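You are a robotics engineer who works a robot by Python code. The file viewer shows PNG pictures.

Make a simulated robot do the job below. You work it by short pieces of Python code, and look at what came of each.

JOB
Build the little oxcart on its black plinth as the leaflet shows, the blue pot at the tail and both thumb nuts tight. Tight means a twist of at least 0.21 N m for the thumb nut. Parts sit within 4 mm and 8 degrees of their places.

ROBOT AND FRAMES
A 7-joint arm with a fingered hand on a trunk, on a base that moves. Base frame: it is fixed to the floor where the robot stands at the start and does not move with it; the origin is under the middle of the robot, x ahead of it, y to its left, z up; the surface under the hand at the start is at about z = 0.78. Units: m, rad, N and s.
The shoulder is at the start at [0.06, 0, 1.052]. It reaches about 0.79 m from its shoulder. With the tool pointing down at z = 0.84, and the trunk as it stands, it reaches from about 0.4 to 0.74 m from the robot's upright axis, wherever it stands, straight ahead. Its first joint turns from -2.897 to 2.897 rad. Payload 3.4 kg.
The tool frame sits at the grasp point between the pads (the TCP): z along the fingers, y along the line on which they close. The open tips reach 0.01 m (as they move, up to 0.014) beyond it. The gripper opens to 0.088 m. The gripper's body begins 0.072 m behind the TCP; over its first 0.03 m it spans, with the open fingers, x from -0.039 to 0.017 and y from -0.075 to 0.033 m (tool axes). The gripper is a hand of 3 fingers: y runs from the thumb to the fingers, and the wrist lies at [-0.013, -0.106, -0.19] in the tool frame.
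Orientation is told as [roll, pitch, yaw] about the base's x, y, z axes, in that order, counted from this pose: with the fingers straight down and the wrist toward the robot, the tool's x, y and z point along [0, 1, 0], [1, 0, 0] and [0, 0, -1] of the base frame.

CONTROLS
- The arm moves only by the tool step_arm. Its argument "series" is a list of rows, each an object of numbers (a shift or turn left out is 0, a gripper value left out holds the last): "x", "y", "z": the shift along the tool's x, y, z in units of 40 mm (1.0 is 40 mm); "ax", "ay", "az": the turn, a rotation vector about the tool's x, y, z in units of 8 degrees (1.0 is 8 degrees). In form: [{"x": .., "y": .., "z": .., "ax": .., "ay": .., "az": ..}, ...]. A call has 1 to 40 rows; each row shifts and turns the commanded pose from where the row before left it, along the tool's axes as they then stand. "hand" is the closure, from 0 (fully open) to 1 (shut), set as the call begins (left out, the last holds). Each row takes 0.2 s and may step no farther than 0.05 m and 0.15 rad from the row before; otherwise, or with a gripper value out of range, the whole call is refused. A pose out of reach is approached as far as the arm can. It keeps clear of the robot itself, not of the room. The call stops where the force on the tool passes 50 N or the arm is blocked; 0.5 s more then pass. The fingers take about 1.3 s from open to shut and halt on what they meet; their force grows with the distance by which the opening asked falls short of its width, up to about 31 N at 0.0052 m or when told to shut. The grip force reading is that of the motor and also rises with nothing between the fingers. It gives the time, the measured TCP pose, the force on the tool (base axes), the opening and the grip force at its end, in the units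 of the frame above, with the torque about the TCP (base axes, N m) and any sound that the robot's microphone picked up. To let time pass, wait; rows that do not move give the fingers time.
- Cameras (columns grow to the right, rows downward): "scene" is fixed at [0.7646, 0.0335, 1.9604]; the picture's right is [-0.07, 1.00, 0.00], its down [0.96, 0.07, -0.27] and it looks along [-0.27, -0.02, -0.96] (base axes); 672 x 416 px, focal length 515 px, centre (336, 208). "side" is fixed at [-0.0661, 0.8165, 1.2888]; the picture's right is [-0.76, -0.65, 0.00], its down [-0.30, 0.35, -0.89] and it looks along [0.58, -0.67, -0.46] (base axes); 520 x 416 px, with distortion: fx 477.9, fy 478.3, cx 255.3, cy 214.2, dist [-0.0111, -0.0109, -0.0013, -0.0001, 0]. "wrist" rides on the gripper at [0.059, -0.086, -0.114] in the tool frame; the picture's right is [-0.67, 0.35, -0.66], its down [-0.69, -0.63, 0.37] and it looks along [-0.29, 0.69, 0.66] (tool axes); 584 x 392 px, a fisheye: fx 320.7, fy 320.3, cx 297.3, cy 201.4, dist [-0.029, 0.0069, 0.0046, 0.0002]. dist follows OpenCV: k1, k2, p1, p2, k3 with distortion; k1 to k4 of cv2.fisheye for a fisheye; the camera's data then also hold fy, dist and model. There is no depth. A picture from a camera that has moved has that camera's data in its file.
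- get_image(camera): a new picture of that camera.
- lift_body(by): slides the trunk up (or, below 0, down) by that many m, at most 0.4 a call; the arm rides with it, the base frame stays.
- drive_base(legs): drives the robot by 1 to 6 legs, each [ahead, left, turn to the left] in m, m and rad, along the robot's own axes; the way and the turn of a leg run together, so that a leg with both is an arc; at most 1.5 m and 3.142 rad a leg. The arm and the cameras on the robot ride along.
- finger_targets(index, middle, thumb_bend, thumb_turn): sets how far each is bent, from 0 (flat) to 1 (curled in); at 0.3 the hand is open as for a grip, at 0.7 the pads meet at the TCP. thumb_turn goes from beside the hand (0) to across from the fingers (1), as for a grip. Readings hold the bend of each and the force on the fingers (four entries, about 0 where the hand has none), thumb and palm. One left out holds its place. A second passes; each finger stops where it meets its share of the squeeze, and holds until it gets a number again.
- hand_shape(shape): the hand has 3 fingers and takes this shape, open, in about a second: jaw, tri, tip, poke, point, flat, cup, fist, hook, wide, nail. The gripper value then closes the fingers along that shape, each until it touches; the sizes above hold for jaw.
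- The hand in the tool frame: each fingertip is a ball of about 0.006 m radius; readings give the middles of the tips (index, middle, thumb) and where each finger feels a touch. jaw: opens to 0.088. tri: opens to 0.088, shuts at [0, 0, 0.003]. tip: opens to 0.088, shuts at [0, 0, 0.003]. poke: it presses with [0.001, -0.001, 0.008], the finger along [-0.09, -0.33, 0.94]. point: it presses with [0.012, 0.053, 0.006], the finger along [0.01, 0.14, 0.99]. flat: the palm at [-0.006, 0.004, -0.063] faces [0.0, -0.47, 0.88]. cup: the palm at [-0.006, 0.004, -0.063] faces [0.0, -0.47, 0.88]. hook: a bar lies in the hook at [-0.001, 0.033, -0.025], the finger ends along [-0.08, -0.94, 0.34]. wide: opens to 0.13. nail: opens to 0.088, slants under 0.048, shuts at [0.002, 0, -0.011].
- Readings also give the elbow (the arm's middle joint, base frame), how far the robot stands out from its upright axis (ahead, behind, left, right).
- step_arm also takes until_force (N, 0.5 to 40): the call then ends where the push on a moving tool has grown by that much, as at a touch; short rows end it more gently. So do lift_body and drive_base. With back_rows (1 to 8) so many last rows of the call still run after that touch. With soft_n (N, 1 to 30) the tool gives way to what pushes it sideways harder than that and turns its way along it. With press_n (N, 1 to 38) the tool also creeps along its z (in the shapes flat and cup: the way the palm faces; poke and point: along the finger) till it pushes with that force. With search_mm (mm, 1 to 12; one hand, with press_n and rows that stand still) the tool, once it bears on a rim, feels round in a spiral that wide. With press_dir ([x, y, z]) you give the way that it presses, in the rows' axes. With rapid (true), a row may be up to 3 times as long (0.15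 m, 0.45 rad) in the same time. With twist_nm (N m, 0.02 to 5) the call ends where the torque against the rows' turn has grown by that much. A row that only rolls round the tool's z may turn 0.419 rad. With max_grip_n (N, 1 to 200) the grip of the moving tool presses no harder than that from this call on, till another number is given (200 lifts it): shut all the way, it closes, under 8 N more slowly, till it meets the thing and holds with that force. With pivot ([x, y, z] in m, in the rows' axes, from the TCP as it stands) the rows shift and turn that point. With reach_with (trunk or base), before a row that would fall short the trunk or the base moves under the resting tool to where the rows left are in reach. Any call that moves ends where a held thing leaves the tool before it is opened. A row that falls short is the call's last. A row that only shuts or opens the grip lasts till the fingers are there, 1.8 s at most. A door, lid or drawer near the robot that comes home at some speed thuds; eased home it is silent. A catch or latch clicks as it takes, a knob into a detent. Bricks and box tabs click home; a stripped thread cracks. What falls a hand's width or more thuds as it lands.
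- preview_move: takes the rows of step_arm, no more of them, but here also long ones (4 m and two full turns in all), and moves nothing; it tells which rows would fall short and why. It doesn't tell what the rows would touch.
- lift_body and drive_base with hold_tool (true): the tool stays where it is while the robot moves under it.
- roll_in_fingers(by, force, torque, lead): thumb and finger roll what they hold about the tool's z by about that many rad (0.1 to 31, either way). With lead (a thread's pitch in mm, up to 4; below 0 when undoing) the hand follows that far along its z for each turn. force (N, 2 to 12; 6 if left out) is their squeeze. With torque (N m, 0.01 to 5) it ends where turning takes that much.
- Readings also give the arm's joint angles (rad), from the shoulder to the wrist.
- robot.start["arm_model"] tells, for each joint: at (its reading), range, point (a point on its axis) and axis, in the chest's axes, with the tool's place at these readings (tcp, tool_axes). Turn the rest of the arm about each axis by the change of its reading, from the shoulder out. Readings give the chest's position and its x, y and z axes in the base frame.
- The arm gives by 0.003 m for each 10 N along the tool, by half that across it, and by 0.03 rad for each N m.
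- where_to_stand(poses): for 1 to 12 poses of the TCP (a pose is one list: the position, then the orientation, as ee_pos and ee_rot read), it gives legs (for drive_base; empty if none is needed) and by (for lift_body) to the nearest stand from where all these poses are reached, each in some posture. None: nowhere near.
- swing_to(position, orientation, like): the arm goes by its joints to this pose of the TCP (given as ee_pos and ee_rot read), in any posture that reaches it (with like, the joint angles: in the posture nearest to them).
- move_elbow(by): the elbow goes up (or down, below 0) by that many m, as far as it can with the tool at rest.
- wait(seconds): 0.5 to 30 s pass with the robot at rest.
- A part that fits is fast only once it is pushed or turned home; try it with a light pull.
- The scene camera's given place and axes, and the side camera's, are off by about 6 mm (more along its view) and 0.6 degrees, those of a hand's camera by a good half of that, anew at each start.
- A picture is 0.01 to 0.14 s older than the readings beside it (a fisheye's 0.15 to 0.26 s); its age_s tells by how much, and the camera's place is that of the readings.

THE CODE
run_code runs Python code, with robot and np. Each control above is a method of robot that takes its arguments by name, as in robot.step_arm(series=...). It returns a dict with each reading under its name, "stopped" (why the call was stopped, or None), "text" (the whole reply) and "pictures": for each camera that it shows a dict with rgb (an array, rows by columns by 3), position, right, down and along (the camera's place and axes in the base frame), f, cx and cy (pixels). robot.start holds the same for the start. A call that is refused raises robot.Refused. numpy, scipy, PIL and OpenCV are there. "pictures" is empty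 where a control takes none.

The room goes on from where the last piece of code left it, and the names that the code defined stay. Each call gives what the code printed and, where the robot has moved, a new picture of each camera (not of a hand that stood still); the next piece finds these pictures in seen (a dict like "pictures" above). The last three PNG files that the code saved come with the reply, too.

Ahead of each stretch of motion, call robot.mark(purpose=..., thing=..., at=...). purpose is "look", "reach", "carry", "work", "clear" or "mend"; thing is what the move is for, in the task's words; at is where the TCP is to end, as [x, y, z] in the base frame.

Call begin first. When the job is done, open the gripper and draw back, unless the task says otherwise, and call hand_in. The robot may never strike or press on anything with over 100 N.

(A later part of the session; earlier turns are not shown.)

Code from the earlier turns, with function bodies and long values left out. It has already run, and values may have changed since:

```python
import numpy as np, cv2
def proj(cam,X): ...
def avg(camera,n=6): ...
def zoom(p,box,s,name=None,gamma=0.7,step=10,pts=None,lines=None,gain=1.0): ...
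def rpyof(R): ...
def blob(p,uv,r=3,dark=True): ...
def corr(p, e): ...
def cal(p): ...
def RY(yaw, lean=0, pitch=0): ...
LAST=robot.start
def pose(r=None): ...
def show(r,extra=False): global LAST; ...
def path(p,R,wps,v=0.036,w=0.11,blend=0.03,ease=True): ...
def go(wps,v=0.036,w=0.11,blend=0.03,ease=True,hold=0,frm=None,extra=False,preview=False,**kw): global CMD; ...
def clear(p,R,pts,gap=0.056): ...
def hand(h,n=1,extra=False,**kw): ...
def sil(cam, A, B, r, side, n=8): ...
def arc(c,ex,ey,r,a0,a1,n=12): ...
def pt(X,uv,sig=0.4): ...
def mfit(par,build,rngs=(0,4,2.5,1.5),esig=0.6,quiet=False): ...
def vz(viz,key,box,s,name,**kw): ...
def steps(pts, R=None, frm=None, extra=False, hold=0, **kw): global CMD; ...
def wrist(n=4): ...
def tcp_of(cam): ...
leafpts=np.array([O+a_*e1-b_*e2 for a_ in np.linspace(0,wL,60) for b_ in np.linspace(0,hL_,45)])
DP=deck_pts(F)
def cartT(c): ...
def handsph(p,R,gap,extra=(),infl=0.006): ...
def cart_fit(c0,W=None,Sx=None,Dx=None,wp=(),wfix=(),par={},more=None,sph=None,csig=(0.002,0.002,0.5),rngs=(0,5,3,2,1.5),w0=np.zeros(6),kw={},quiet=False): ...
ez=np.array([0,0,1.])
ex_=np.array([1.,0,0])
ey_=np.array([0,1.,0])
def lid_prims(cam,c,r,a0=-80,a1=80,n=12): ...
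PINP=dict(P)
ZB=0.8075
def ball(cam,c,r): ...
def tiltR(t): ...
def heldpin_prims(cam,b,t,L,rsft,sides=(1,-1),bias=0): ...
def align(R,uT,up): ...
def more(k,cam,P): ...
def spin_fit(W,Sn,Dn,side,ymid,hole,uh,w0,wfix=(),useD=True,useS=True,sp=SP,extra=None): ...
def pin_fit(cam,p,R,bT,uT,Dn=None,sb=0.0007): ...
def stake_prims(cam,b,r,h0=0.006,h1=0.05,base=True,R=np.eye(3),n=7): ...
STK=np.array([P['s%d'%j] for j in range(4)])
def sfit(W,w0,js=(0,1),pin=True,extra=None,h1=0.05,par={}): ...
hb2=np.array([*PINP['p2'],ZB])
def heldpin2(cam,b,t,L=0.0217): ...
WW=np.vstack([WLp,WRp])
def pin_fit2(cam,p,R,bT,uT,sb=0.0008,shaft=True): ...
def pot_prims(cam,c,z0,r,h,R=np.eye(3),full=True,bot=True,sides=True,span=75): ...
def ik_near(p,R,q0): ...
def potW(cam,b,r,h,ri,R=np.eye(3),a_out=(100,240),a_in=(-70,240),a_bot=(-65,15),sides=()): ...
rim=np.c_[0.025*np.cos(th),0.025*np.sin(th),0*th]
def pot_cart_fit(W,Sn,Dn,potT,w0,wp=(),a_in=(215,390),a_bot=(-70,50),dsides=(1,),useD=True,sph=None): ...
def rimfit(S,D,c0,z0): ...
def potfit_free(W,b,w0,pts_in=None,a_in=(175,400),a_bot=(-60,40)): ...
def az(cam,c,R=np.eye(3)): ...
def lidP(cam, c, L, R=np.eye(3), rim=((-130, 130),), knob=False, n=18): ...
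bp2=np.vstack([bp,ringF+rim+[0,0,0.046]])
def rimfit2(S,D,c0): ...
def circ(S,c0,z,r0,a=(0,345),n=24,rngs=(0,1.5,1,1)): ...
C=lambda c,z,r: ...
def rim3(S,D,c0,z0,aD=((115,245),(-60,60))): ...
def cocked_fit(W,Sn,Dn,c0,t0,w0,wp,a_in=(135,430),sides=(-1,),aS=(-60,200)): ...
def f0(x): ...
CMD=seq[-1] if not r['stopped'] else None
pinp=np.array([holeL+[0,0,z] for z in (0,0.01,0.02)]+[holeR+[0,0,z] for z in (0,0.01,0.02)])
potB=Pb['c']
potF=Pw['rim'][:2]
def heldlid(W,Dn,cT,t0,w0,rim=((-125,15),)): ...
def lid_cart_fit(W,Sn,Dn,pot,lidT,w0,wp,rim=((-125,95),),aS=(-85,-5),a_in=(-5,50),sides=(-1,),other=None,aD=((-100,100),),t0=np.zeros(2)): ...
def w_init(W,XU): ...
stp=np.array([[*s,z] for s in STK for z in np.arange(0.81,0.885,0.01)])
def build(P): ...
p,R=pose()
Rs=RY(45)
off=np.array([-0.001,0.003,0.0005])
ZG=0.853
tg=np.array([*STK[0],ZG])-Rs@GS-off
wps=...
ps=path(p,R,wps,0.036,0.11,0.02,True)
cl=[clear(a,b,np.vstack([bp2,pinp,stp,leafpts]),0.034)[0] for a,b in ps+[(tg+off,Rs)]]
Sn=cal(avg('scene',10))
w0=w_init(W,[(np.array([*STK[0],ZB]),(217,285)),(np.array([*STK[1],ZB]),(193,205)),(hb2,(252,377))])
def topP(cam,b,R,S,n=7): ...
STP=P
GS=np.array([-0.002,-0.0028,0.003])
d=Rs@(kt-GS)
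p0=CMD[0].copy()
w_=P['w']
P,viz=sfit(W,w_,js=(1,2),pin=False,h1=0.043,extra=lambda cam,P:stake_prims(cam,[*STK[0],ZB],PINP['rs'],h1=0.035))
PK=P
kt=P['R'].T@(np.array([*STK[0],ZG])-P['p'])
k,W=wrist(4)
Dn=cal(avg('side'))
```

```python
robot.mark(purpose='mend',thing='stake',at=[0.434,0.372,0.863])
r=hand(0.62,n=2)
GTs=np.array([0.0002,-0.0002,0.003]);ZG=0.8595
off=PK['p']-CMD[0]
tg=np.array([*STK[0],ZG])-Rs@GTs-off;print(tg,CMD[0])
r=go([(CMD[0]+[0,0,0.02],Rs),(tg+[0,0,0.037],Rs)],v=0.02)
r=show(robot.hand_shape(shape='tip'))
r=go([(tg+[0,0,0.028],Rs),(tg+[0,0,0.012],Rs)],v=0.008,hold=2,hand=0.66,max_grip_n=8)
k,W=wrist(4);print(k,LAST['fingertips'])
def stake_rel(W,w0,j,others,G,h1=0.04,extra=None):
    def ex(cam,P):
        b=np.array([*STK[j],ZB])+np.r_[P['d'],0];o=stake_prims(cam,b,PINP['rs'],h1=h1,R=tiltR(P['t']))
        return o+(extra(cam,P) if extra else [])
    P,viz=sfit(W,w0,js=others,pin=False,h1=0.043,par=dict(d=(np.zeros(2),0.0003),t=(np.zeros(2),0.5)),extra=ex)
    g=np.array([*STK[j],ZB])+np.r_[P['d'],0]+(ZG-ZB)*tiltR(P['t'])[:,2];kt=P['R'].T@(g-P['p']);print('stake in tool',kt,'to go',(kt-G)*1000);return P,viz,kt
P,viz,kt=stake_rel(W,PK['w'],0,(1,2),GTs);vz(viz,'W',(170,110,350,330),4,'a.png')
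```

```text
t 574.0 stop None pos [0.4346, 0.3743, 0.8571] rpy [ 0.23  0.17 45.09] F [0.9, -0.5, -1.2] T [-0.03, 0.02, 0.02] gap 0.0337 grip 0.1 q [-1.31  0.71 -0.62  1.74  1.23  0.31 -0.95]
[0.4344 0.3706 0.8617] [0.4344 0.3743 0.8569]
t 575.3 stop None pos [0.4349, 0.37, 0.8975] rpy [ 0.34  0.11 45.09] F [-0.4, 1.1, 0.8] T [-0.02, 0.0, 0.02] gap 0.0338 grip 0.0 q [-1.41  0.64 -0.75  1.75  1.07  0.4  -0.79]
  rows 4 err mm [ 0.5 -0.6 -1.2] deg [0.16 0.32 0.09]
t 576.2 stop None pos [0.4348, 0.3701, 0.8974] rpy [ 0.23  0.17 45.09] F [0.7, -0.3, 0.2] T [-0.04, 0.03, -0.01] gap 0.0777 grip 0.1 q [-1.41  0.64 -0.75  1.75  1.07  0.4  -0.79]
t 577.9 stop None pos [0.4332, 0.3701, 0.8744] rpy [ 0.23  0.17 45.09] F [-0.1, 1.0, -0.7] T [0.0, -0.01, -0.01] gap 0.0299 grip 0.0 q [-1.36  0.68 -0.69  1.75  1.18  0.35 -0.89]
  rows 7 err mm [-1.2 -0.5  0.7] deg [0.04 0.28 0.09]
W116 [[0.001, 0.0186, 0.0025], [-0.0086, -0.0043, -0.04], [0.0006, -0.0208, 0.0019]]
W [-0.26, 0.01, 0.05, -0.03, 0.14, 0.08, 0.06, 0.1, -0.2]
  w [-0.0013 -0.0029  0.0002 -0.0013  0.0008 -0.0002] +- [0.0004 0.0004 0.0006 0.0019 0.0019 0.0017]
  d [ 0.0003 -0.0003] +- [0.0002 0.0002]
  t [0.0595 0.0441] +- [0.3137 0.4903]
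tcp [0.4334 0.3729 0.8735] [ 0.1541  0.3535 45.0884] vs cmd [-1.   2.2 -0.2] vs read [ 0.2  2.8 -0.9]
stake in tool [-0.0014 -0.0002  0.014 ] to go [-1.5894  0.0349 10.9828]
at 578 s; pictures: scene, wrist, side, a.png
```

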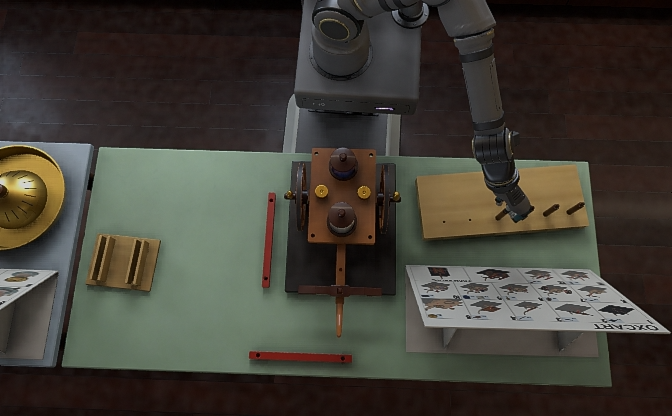

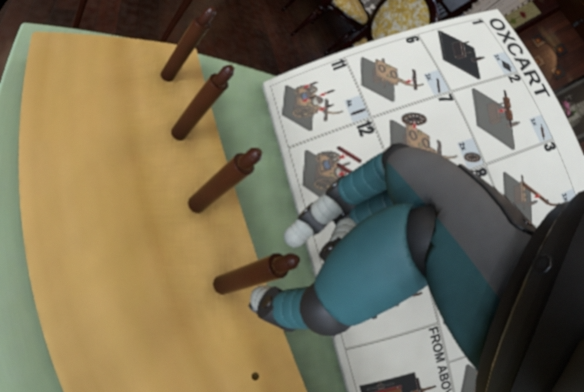

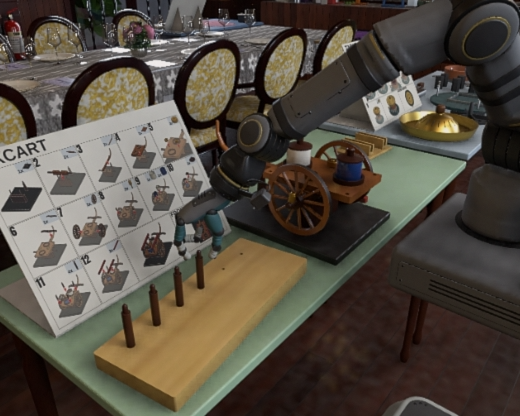

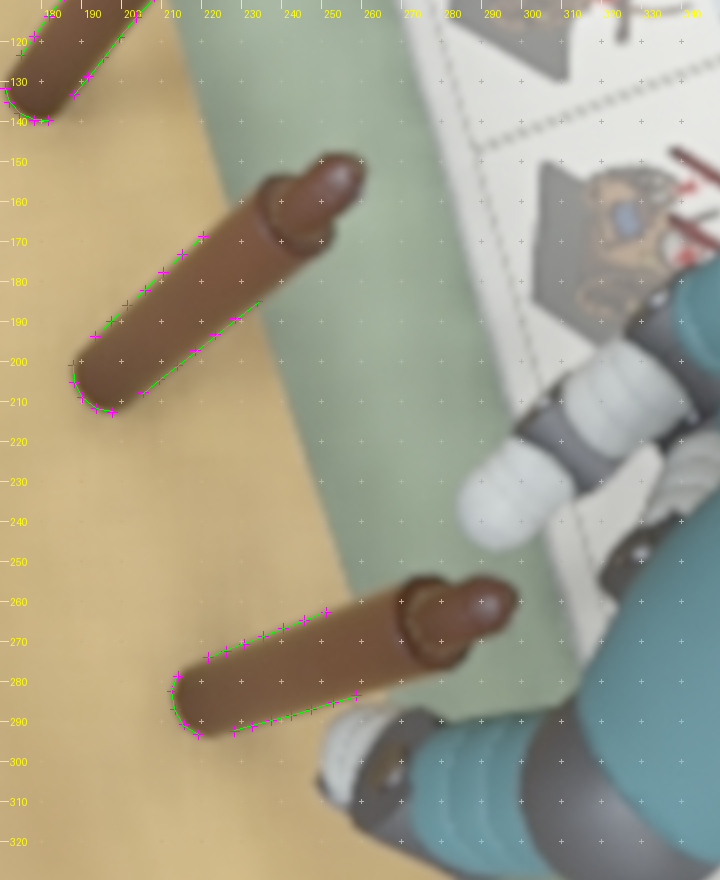

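```python
GTs=np.array([-0.0002,-0.0002,0.003])
d=Rs@(kt-GTs);p0=CMD[0].copy()
r=steps([p0+d*[1,1,0.5],p0+d],hold=2,until_force=3.5)
k,W=wrist(4);print(k,LAST['fingertips'])
P,viz,kt=stake_rel(W,P['w'],0,(1,2),GTs);vz(viz,'W',(170,110,350,330),4,'a.png');PK=P
assert abs(kt[0]-GTs[0])<0.0009 and abs(kt[1]-GTs[1])<0.0018
r=hand(1.0,n=2,max_grip_n=8)
print(LAST['fingertips'],LAST.get('touch'),LAST['finger forces'])
k,W=wrist(4);print(k)
Dn=cal(avg('side'));zoom(W,(200,220,340,330),7,'b.png',gamma=0.6,step=10);zoom(Dn,(165,225,235,300),11,'c.png',gamma=0.6,step=10)
```

```text
t 578.9 stop None pos [0.4352, 0.3685, 0.8629] rpy [ 0.23  0.17 45.09] F [-0.2, 0.2, -0.5] T [-0.02, 0.0, -0.02] gap 0.0296 grip 0.0 q [-1.32  0.7  -0.64  1.76  1.22  0.33 -0.95]
  err mm [-0.  -1.3  0.2] ff [0.0, 0.0, 0.0, 0.1, 0.0, 0.0] meanF [-0.01, 0.15, -0.04]
W117 [[-0.0002, 0.0206, 0.0029], [-0.0071, -0.003, -0.039], [0.0001, -0.021, 0.0031]]
W [-0.23, 0.05, 0.11, -0.01, 0.15, 0.08, 0.03, 0.09, -0.2]
  w [-0.0006 -0.0047 -0.0005 -0.0008  0.0012  0.0004] +- [0.0004 0.0004 0.0006 0.0019 0.0019 0.0016]
  d [ 0.0003 -0.0002] +- [0.0002 0.0002]
  t [0.2013 0.0446] +- [0.3058 0.4889]
tcp [0.4344 0.3718 0.8637] [ 0.2657  0.2956 45.0919] vs cmd [-0.8  2.   1. ] vs read [-0.8  3.3  0.8]
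stake in tool [ 0.0001 -0.0003  0.0042] to go [ 0.3406 -0.0766  1.1957]
t 581.2 stop None pos [0.4353, 0.3685, 0.8629] rpy [ 0.23  0.17 45.09] F [0.1, -0.3, 0.2] T [0.01, 0.01, 0.02] gap 0.0132 grip 3.4 q [-1.32  0.7  -0.64  1.76  1.22  0.33 -0.95]
[[0.001, 0.011, 0.003], [-0.007, -0.0029, -0.0468], [0.0, -0.01, 0.0014]] [[0.0007, 0.0076, 0.0038], None, [0.0015, -0.006, 0.0026]] [2.8, 0.0, 0.1, 0.0, 2.8, 0.0]
W118
at 581 s; pictures: scene, wrist, side, a.png, b.png, c.png
```

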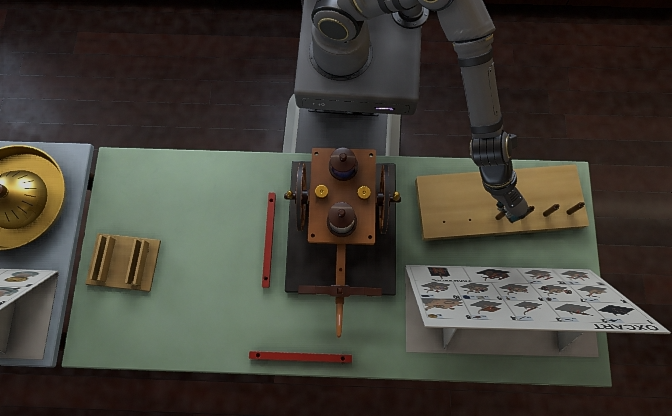

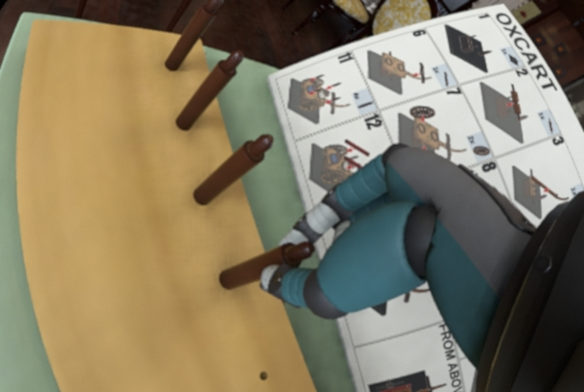

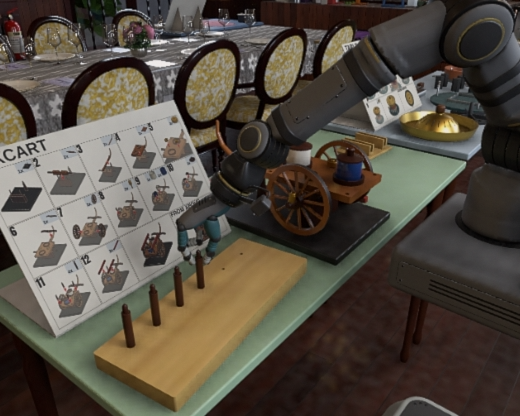

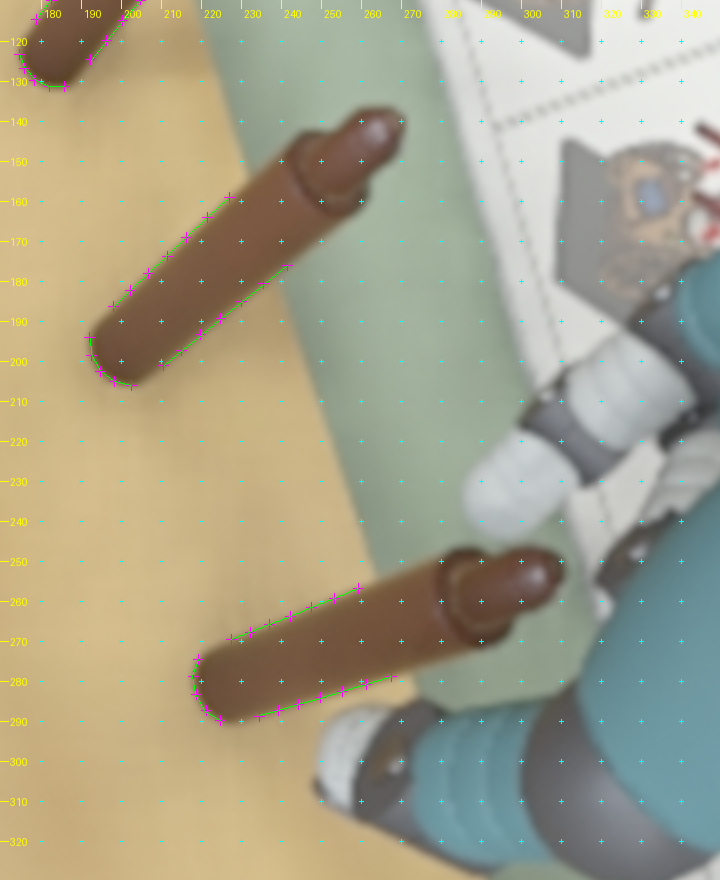

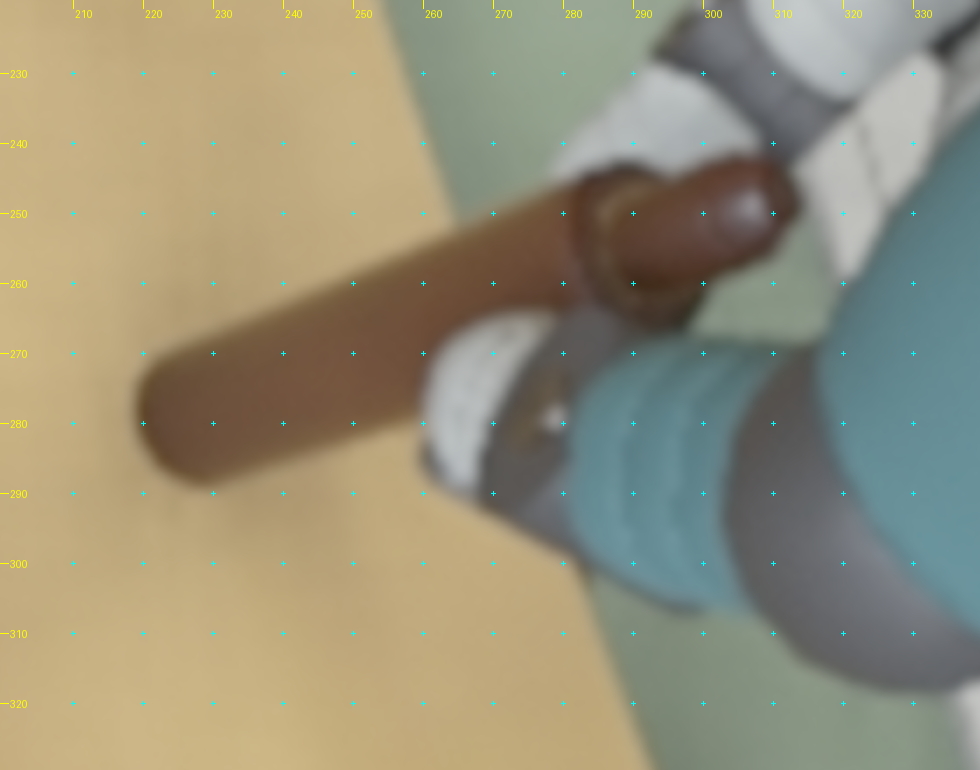

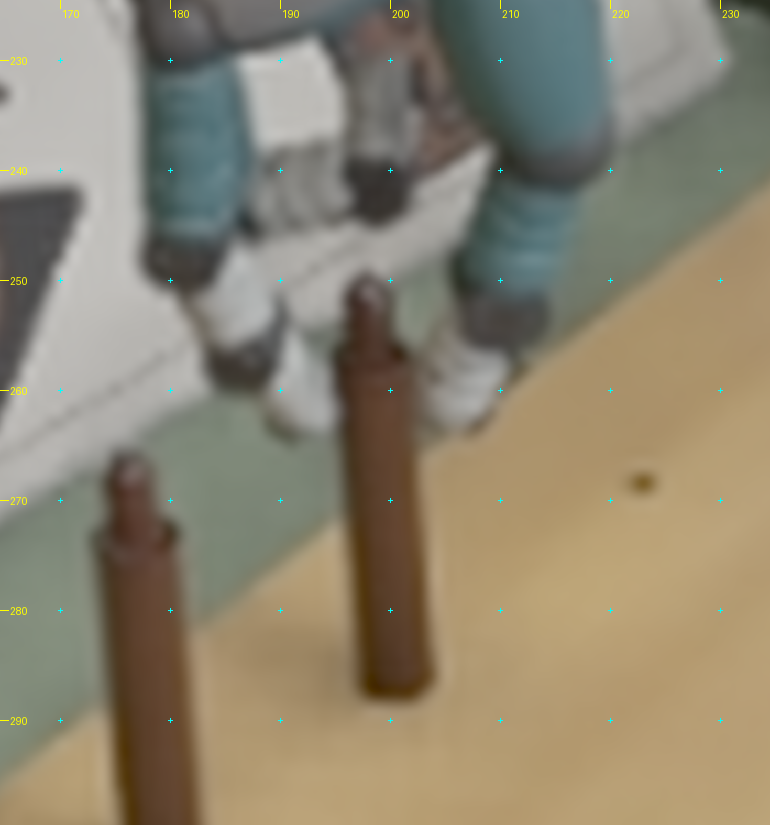

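```python
robot.mark(purpose='carry',thing='stake',at=[0.344,-0.05,0.96])
p0=CMD[0].copy()
r=steps([p0+[0,0,z] for z in (0.003,0.008,0.015,0.024,0.035)],hold=2)
k,W=wrist(6);print(k,LAST['fingertips'],LAST.get('touch'))
Dn=cal(avg('side'));Sn=cal(avg('scene'));zoom(W,(185,220,325,330),7,'b.png',gamma=0.6,step=10);zoom(Dn,(165,215,235,300),11,'c.png',gamma=0.6,step=10)
```

```text
t 582.8 stop None pos [0.437, 0.3693, 0.8977] rpy [ 0.34  0.17 45.09] F [0.3, -0.9, -1.0] T [0.03, 0.01, 0.0] gap 0.0133 grip 3.9 q [-1.41  0.65 -0.76  1.74  1.09  0.41 -0.8 ]
  err mm [ 1.8 -0.5 -0. ] ff [2.6, 0.0, 0.1, 0.0, 2.6, 0.0] meanF [-0.28, -0.09, 0.32]
W119 [[0.001, 0.011, 0.003], [-0.0074, -0.0022, -0.0465], [0.0, -0.01, 0.0014]] [[0.0007, 0.007, 0.0029], None, [0.0012, -0.0047, 0.0018]]
at 583 s; pictures: scene, wrist, side, b.png, c.png
```

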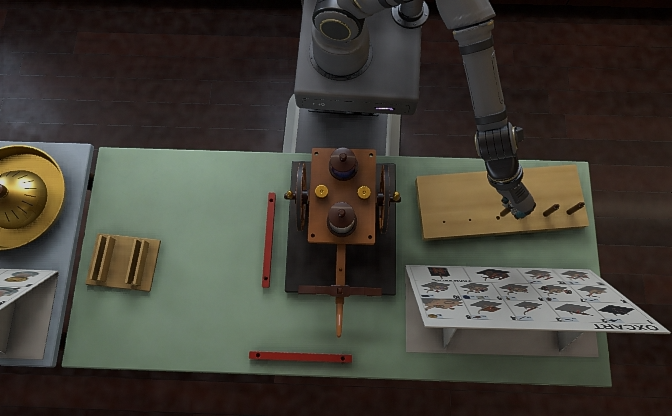

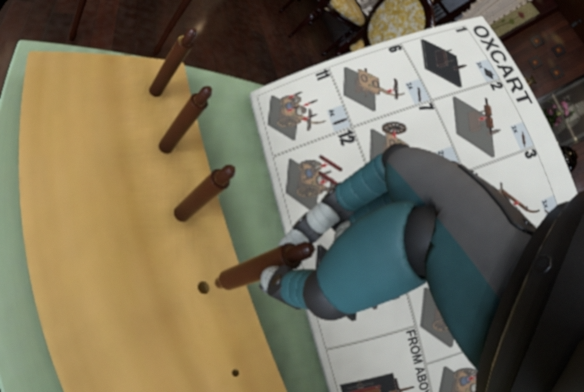

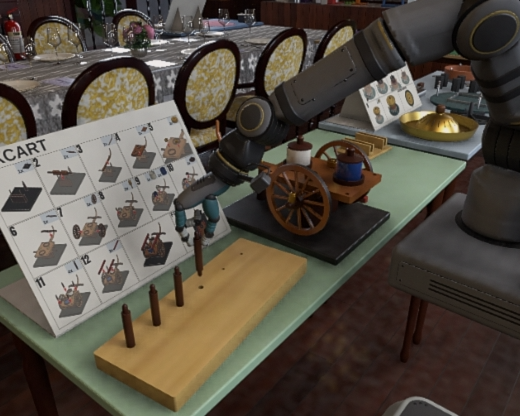

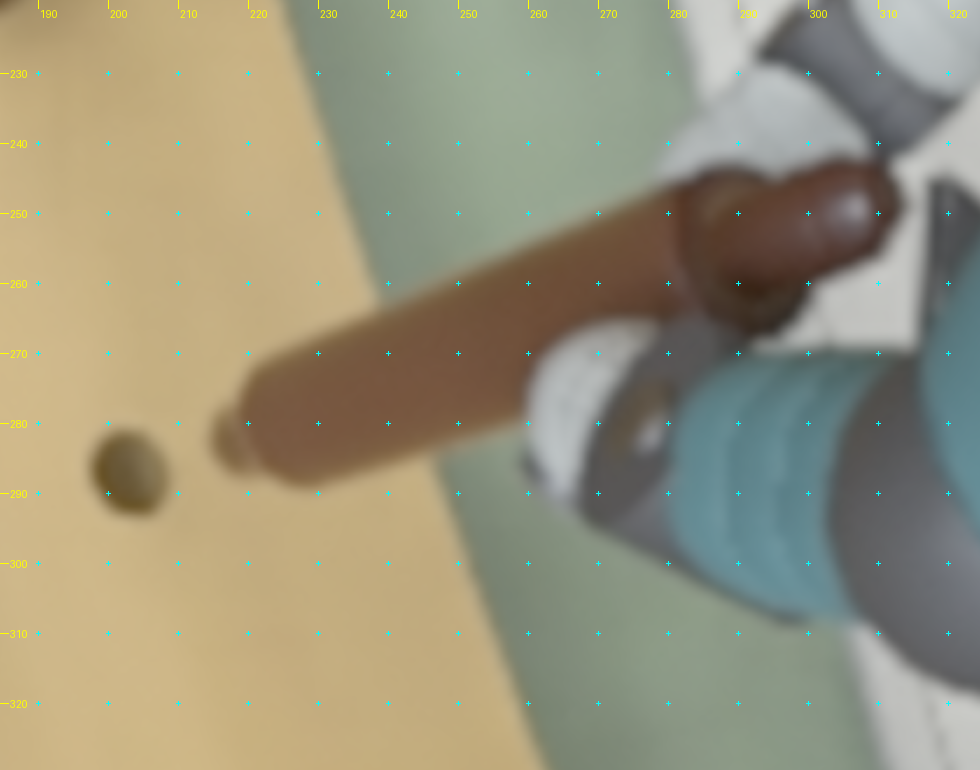

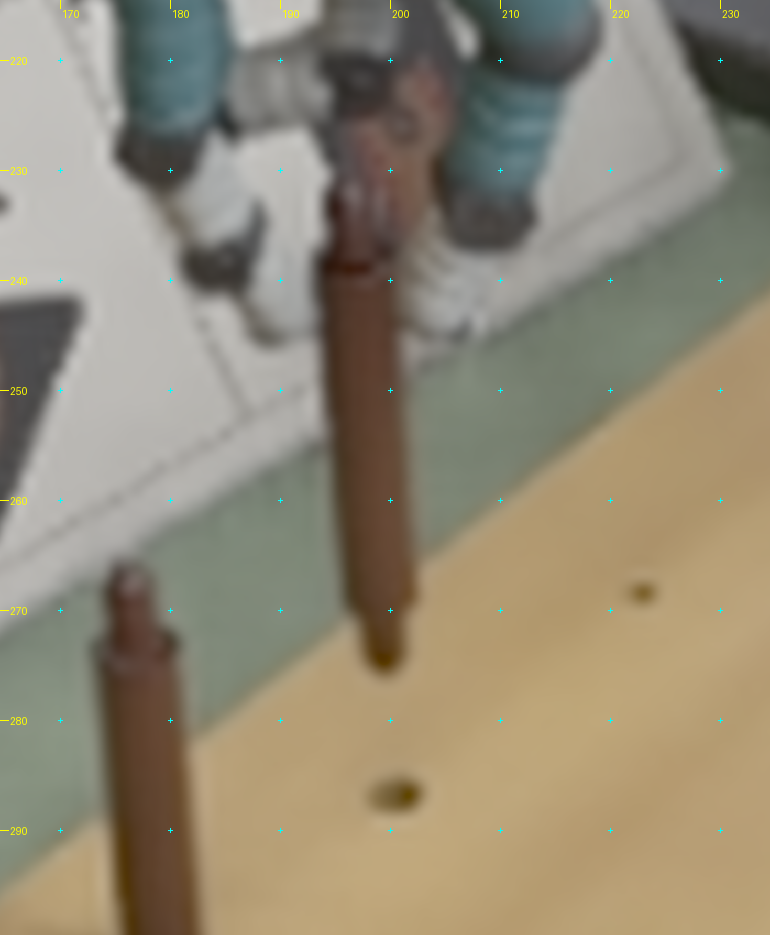

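```python
def heldstake(cam,b,t,tip=True,top=True):
    Rp=tiltR(t);u=Rp[:,2];b=np.array(b,float);rs=PINP['rs'];a=az(cam,b,Rp)
    if cam.get('model')=='fisheye':
        o=[sil(cam,b+0.004*u,b+0.05*u,rs,-1,9),sil(cam,b+0.004*u,b+0.028*u,rs,1,6),arc(b,Rp[:,0],Rp[:,1],rs,a-65,a-40,3),arc(b,Rp[:,0],Rp[:,1],rs,a+40,a+65,3)]
        if top: o+=topP(cam,b,Rp,STP)[1:]
        return o
    return [sil(cam,b+0.004*u,b+0.04*u,rs,s,8) for s in (1,-1)]
def stakefit_board(W,Dn,w0,js,holes,gT,uT=None):
    def build(P):
        cam=corr(W,P['w']);pw,Rw_=tcp_of(cam);g=pw+Rw_@P['g'];b=g-HG*tiltR(P['t'])[:,2]
        o=heldstake(cam,b,P['t'])+[pt(X,uv,0.35) for X,uv in holes]
        for j in js: o+=stake_prims(cam,[*STK[j],ZB],PINP['rs'],h1=0.043)
        return [('W',cam,o),('D',Dn,heldstake(Dn,b+P['db'],P['t']))]
    P,viz=mfit(dict(w=(w0,0.002),g=(gT,np.array([0.0006,0.0012,0.0008])),t=(np.zeros(2),2.),db=(np.zeros(3),0.0004)),build,rngs=(0,4,3,2,1.5))
    P['cam']=corr(W,P['w']);P['p'],P['R']=tcp_of(P['cam']);P['uT']=P['R'].T@tiltR(P['t'])[:,2];P['bT']=P['g']-HG*P['uT'];print('base in tool',P['bT'],'axis',P['uT'],'off',(P['p']-CMD[0])*1000);return P,viz
HG=0.052
h0=np.array([*STK[0],ZB])
P,viz=stakefit_board(W,Dn,PK['w'],(1,2,3),[(h0,blob(W,(203,287),9)),(hb2,blob(W,(235.5,373),6))],kt+[0,0.001,0])
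vz(viz,'W',(185,220,325,330),7,'a.png');vz(viz,'D',(180,225,215,295),12,'b.png');SH=P
b=P['p']+P['R']@P['bT'];u=tiltR(P['t'])[:,2]
for L in (0.012,0.013,0.014): print(L,proj(Dn,b-L*u),proj(P['cam'],b-L*u))
```

```text
W [-0.1, -0.01, -0.08, 0.0, 0.1, 0.01, 0.14, [0.3, -0.2], [0.0, -0.1], -0.14, 0.22, -0.11, -0.06, 0.25, -0.11, -0.23, 0.11, -0.07]
D [-0.13, 0.21]
  w [-0.0033 -0.0028  0.0008 -0.0012  0.0009 -0.0006] +- [0.0004 0.0004 0.0003 0.0016 0.0018 0.0011]
  g [0.0002 0.0016 0.0034] +- [0.0003 0.0004 0.0005]
  t [-0.6716  1.138 ] +- [0.1946 0.3682]
  db [-0.0001 -0.0002  0.    ] +- [0.0004 0.0004 0.0004]
base in tool [0.0003 0.0005 0.0554] axis [-0.0034  0.0206 -0.9998] off [-0.3598  1.3991 -1.8045]
0.012 [[199.6641 276.2327]] [[217.9675 282.925 ]]
0.013 [[199.7097 276.7243]] [[217.24   283.1894]]
0.014 [[199.7553 277.2153]] [[216.5185 283.4514]]
at 583 s; pictures: a.png, b.png
```

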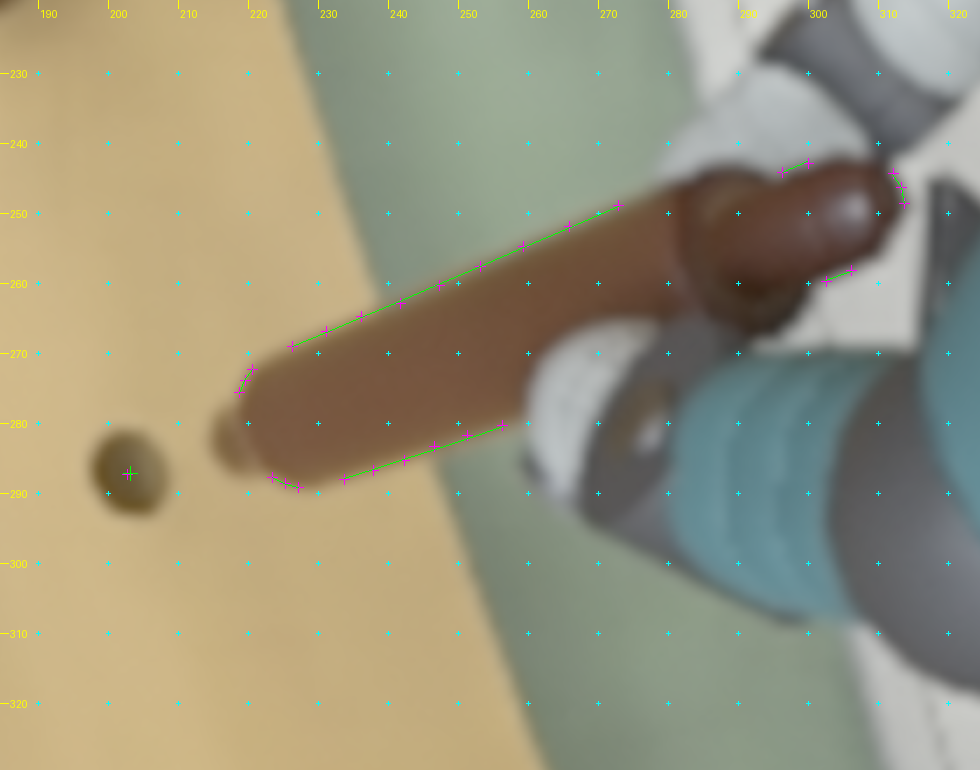

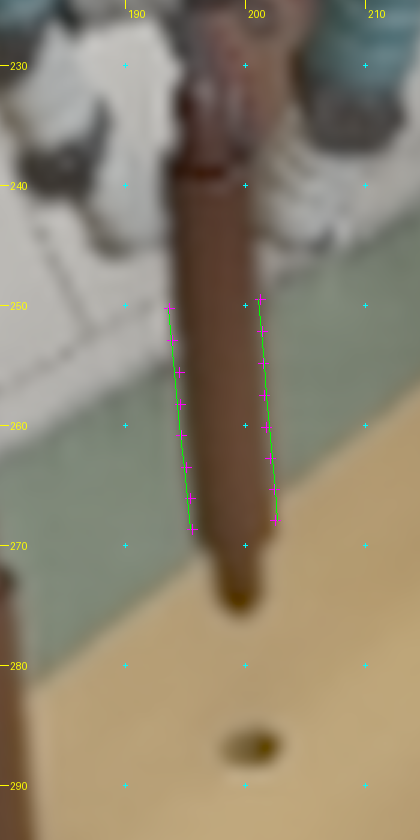

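```python
CC=np.array([-0.0067,0.0078,-0.19]);T_,Rz_=cartT(CC);HOLE={n:T_(DP[n]) for n in '1234'};print(HOLE)
LT=0.011
def stake_goal(SH,n,yaw,off,h=0.008):
    Rn=align(RY(yaw),SH['uT'],ez);tipT=SH['bT']-LT*SH['uT'];return HOLE[n]+[0,0,h]-Rn@tipT-off,Rn,tipT
hv,Rn,tipT=stake_goal(SH,'1',75,np.array([-0.001,0.002,0.0005]));print(hv,np.degrees(rpyof(Rn)))
wps=[(np.array([0.425,0.33,0.97]),RY(48)),(np.array([0.365,0.17,1.045]),RY(62)),(np.array([0.342,0.03,1.047]),RY(73)),(np.array([hv[0],hv[1]+0.008,1.04]),Rn),(hv+[0,0,0.025],Rn),(hv,Rn)]
ps=go(wps,v=0.033,preview=True)
lidpts=np.vstack([np.array([*c,0.951])+rim*1.1 for c in (potB,potF)]+[np.array([*c,0.972])+rim*0.32 for c in (potB,potF)]+[np.array([*c,0.93])+rim for c in (potB,potF)])
OBS=np.vstack([WW,pinp,lidpts])
def stake_cl(ps,tipT,obs): return [round(min(np.linalg.norm(obs-(p+R@(tipT*f)),axis=1).min() for f in (1,0.8,0.6,0.4))*1000-6) for p,R in ps]
print(stake_cl(ps,tipT,np.vstack([OBS,stp[len(stp)//4:]])),[clear(a,b,OBS,0.015)[0] for a,b in ps[-6:]+[(hv-[0,0,0.019],Rn)]])
```

```text
{'1': array([ 0.3443, -0.0512,  0.904 ]), '2': array([0.3394, 0.0687, 0.904 ]), '3': array([ 0.5285, -0.0437,  0.904 ]), '4': array([0.5236, 0.0762, 0.904 ])}
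[ 0.3451 -0.0548  0.9779] [-0.1969 -1.1819 75.002 ]
18 every row is in reach
fingertips at the last pose, as now bent (base frame): [[0.348, -0.045, 0.975], [0.351, -0.06, 1.025], [0.343, -0.065, 0.976]]
[57, 69, 87, 116, 148, 129, 112, 90, 69, 52, 48, 42, 26, 17, 24, 31, 30, 26] [np.float64(69.7), np.float64(64.4), np.float64(63.1), np.float64(53.8), np.float64(40.3), np.float64(30.4), np.float64(19.7)]
at 583 s; pictures: scene, wrist, side
```

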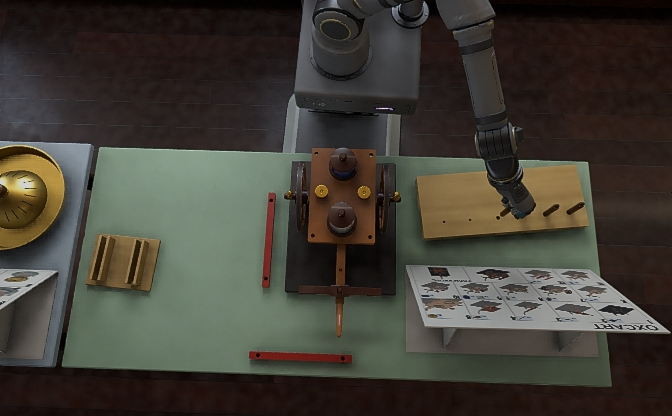

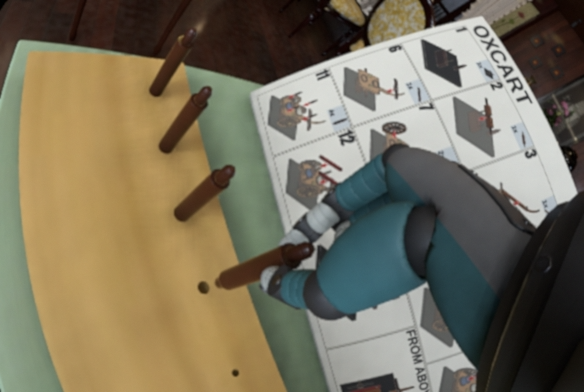

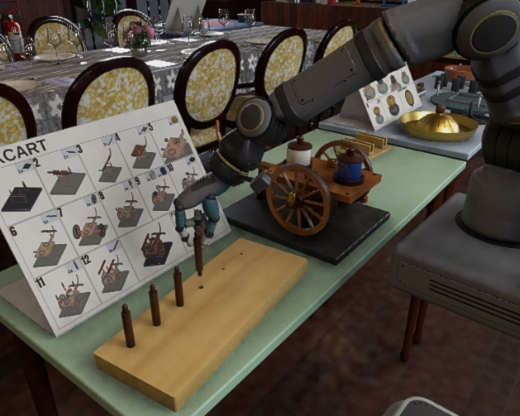

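```python
r=go(wps,v=0.033,hold=2)
k,W=wrist(6);print(k,LAST['fingertips'],LAST.get('touch'),LAST['elbow'])
Dn=cal(avg('side'));Sn=cal(avg('scene'))
zoom(W,(185,220,325,330),7,'a.png',gamma=0.6,step=10);zoom(Dn,(350,125,400,185),13,'b.png',gamma=0.6,step=10);zoom(Sn,(295,125,340,170),16,'c.png',gamma=0.6,step=10)
print(proj(W,np.array([HOLE[n] for n in '1234'])))
```

```text
t 587.6 stop None pos [0.345, -0.0566, 0.9794] rpy [-0.11 -1.03 74.77] F [0.1, -0.1, 0.1] T [0.01, 0.0, -0.03] gap 0.0129 grip 3.6 q [-1.18 -1.09 -1.28  2.25 -0.42  1.13 -1.13]
  rows 20 err mm [-0.1 -1.8  1.5] deg [-0.12  0.12 -0.23]
W120 [[0.001, 0.011, 0.003], [-0.0074, -0.0022, -0.0465], [0.0, -0.01, 0.0014]] [[0.0026, 0.0066, 0.0029], None, [0.0014, -0.0052, 0.0017]] [0.0284, -0.2384, 1.1775]
[[213.4605 280.3608]
 [250.2998 150.8059]
 [377.8371 339.4999]
 [379.6198 237.7688]]
at 588 s; pictures: scene, wrist, side, a.png, b.png, c.png
```

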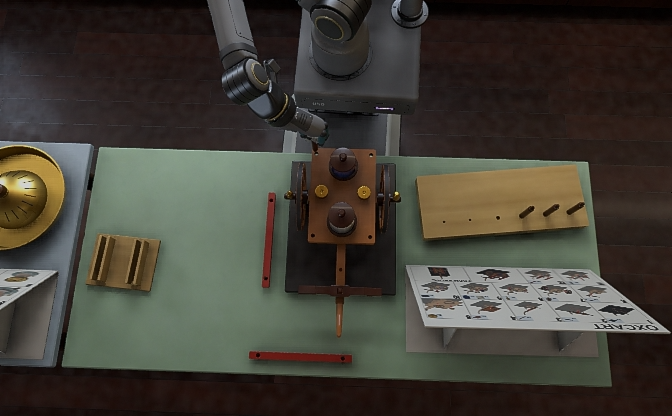

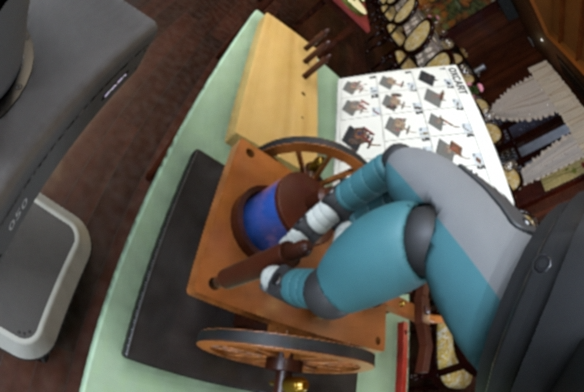

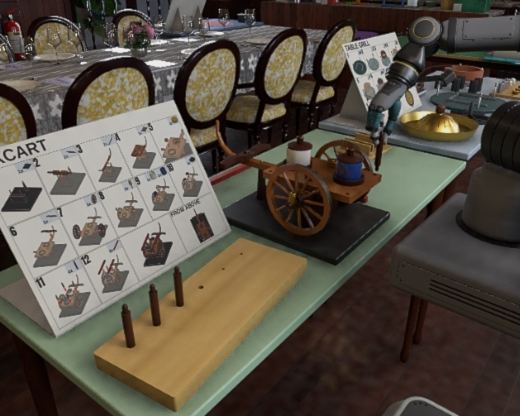

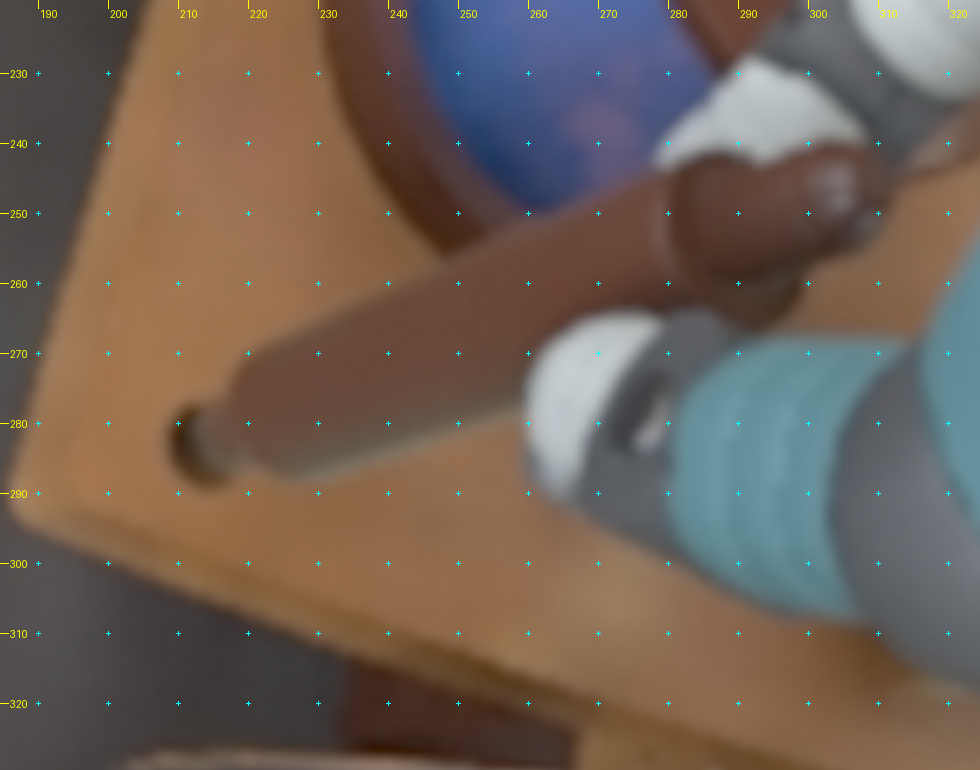

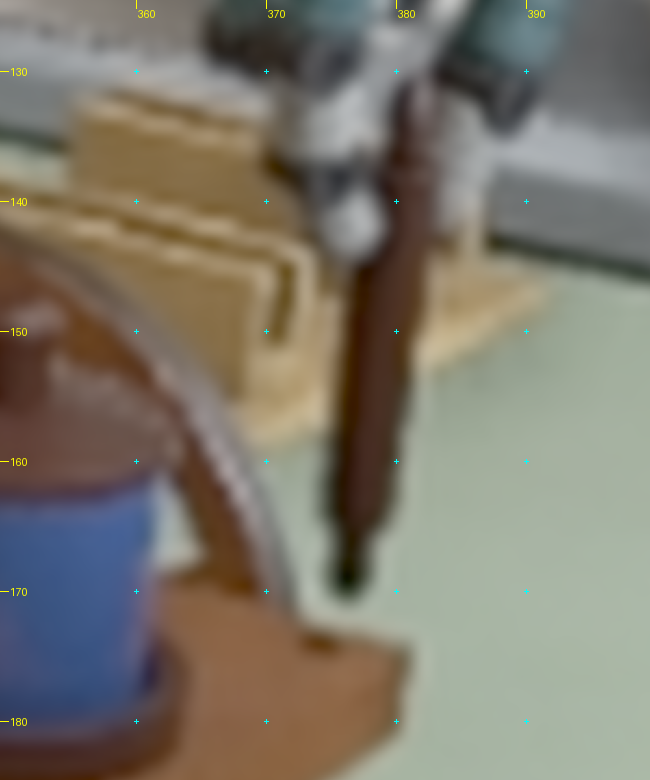

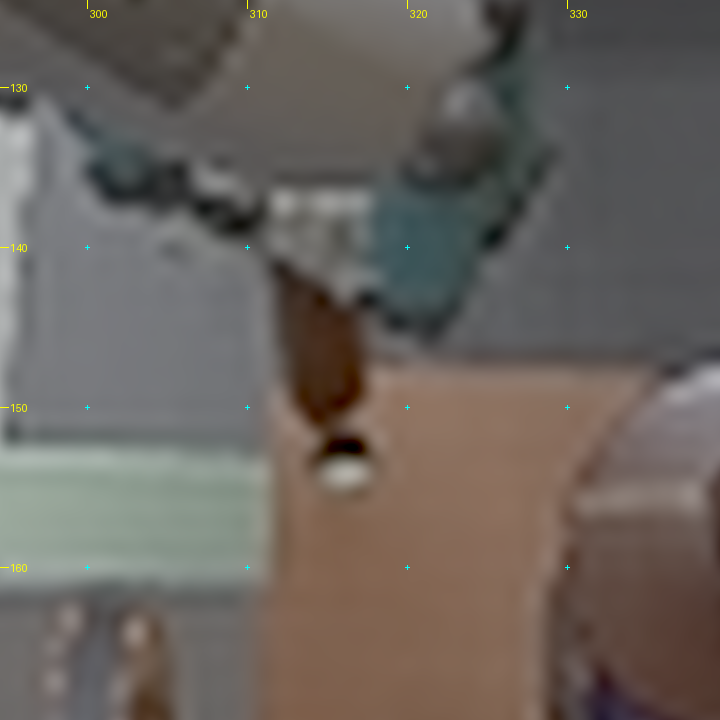

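```python
def stake_cart_fit(W,Sn,Dn,SH,w0,wp,n,uh=None,useD=True,sS=None,top=True,dspan=(0.004,0.04),sg=(0.0012,0.0008,0.0005)):
    p,R=pose();sph=handsph(p,R,0.015,extra=[(np.array([*c,z]),0.028) for c in (potB,potF) for z in (0.925,0.945)]+[(p+R@(SH['bT']*f),0.008) for f in (0.3,0.5,0.7,0.9,1.1)],infl=0.003)
    u0=R@SH['uT'];t0=np.degrees([-u0[1],u0[0]])
    def more(k,cam,P):
        pw,Rw_=tcp_of(corr(W,P['w']));u=tiltR(P['t'])[:,2];b=pw+Rw_@P['g']-HG*u;T,_=cartT(P['c']);h=T(DP[n])+np.r_[P['dh'],0]
        if k=='W':
            o=heldstake(cam,b,P['t'],top=top);a=az(cam,h)
            if uh: o+=[arc(h,ex_,ey_,0.0045,a+uh[0],a+uh[1],7)]
            return o
        if k=='D': return [sil(cam,b+P['db']+dspan[0]*u,b+P['db']+dspan[1]*u,PINP['rs'],s,8) for s in (1,-1)] if useD else []
        if k=='S': return [sil(cam,b+sS[0]*u,b+sS[1]*u,PINP['rs'],s,4) for s in (1,-1)] if sS else []
    P,viz=cart_fit(CC,W,Sn,Dn,wp=wp,par=dict(g=(SH['g'],np.array(sg)),t=(t0,1.2),db=(np.zeros(3),0.0004),dh=(np.zeros(2),0.0005)),more=more,sph=sph,csig=(0.0003,0.0003,0.12),w0=w0,kw=dict(spin=False),rngs=(0,4,2.5,1.5,1.2))
    u=tiltR(P['t'])[:,2];P['uT']=P['R'].T@u;P['bT']=P['g']-HG*P['uT'];P['b']=P['p']+P['R']@P['bT'];P['tip']=P['b']-LT*u
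    P['h']=cartT(P['c'])[0](DP[n])+np.r_[P['dh'],0];P['d']=P['h']-P['tip'];print('tip',P['tip'],'hole',P['h'],'to go',P['d']*1000,'tilt',P['t']);return P,viz
W120=W;S120=Sn;D120=Dn
u2=blob(W,(249.5,153),6);u3=blob(W,(380,341),5);print(u2,u3)
w0=w_init(W,[(HOLE['2'],u2),(HOLE['3'],u3),(HOLE['1'],(214.2,283))]);print(w0)
P,viz=stake_cart_fit(W,Sn,Dn,SH,w0,[(DP['2'],u2,0.5),(DP['3'],u3,0.5)],'1',uh=(-75,65),sS=(0.002,0.014),top=False)
vz(viz,'W',(110,130,400,392),3.6,'a.png');vz(viz,'D',(350,125,400,185),13,'b.png')
zoom(Sn,(300,135,330,165),24,'c.png',gamma=0.6,pts=proj(Sn,np.array([P['tip'],P['h'],P['b']])));print(proj(Dn,np.array([P['tip'],P['h']])))
```

```text
(np.float64(249.49), np.float64(152.45)) (np.float64(377.45), np.float64(340.66))
[-0.0001 -0.0016 -0.0002 -0.0001  0.0006  0.0007]
W [-0.15, -0.42, 0.1, -1.5, -0.12, [0.9, 0.0], [0.3, -0.3], 0.06, -0.12, -0.12, 0.04, -0.1]
S [-0.09, 0.05, 0.05, -0.07, 0.13, -0.37, 0.18, -0.77, -0.6, -0.77, -0.35, 0.02]
D [-0.1, -0.41, -0.31, 0.58, -0.28, 0.08, -0.03, 0.05, -0.02, -0.01]
  c [-0.0067  0.0078 -0.1352] +- [0.0002 0.0001 0.0784]
  g [0.0019 0.0016 0.0034] +- [0.0003 0.0005 0.0005]
  t [-0.5215 -0.2732] +- [0.5456 0.5411]
  db [-0. -0. -0.] +- [0.0003 0.0004 0.0004]
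  dh [ 0.0005 -0.0002] +- [0.0003 0.0003]
  w [ 0.0003 -0.0021 -0.0004 -0.0027 -0.0016 -0.0003] +- [0.0006 0.0006 0.0005 0.0022 0.0022 0.0017]
tcp [ 0.3435 -0.0548  0.9804] [-0.07 -0.67 74.81] vs cmd [-1.5  0.   2.5] vs read [-1.5  1.8  1. ]
tip [ 0.3425 -0.0533  0.914 ] hole [ 0.345  -0.0515  0.904 ] to go [ 2.5247  1.7433 -9.9909] tilt [-0.5215 -0.2732]
[[376.2688 169.5182]
 [374.2264 173.8907]]
at 588 s; pictures: a.png, b.png, c.png
```

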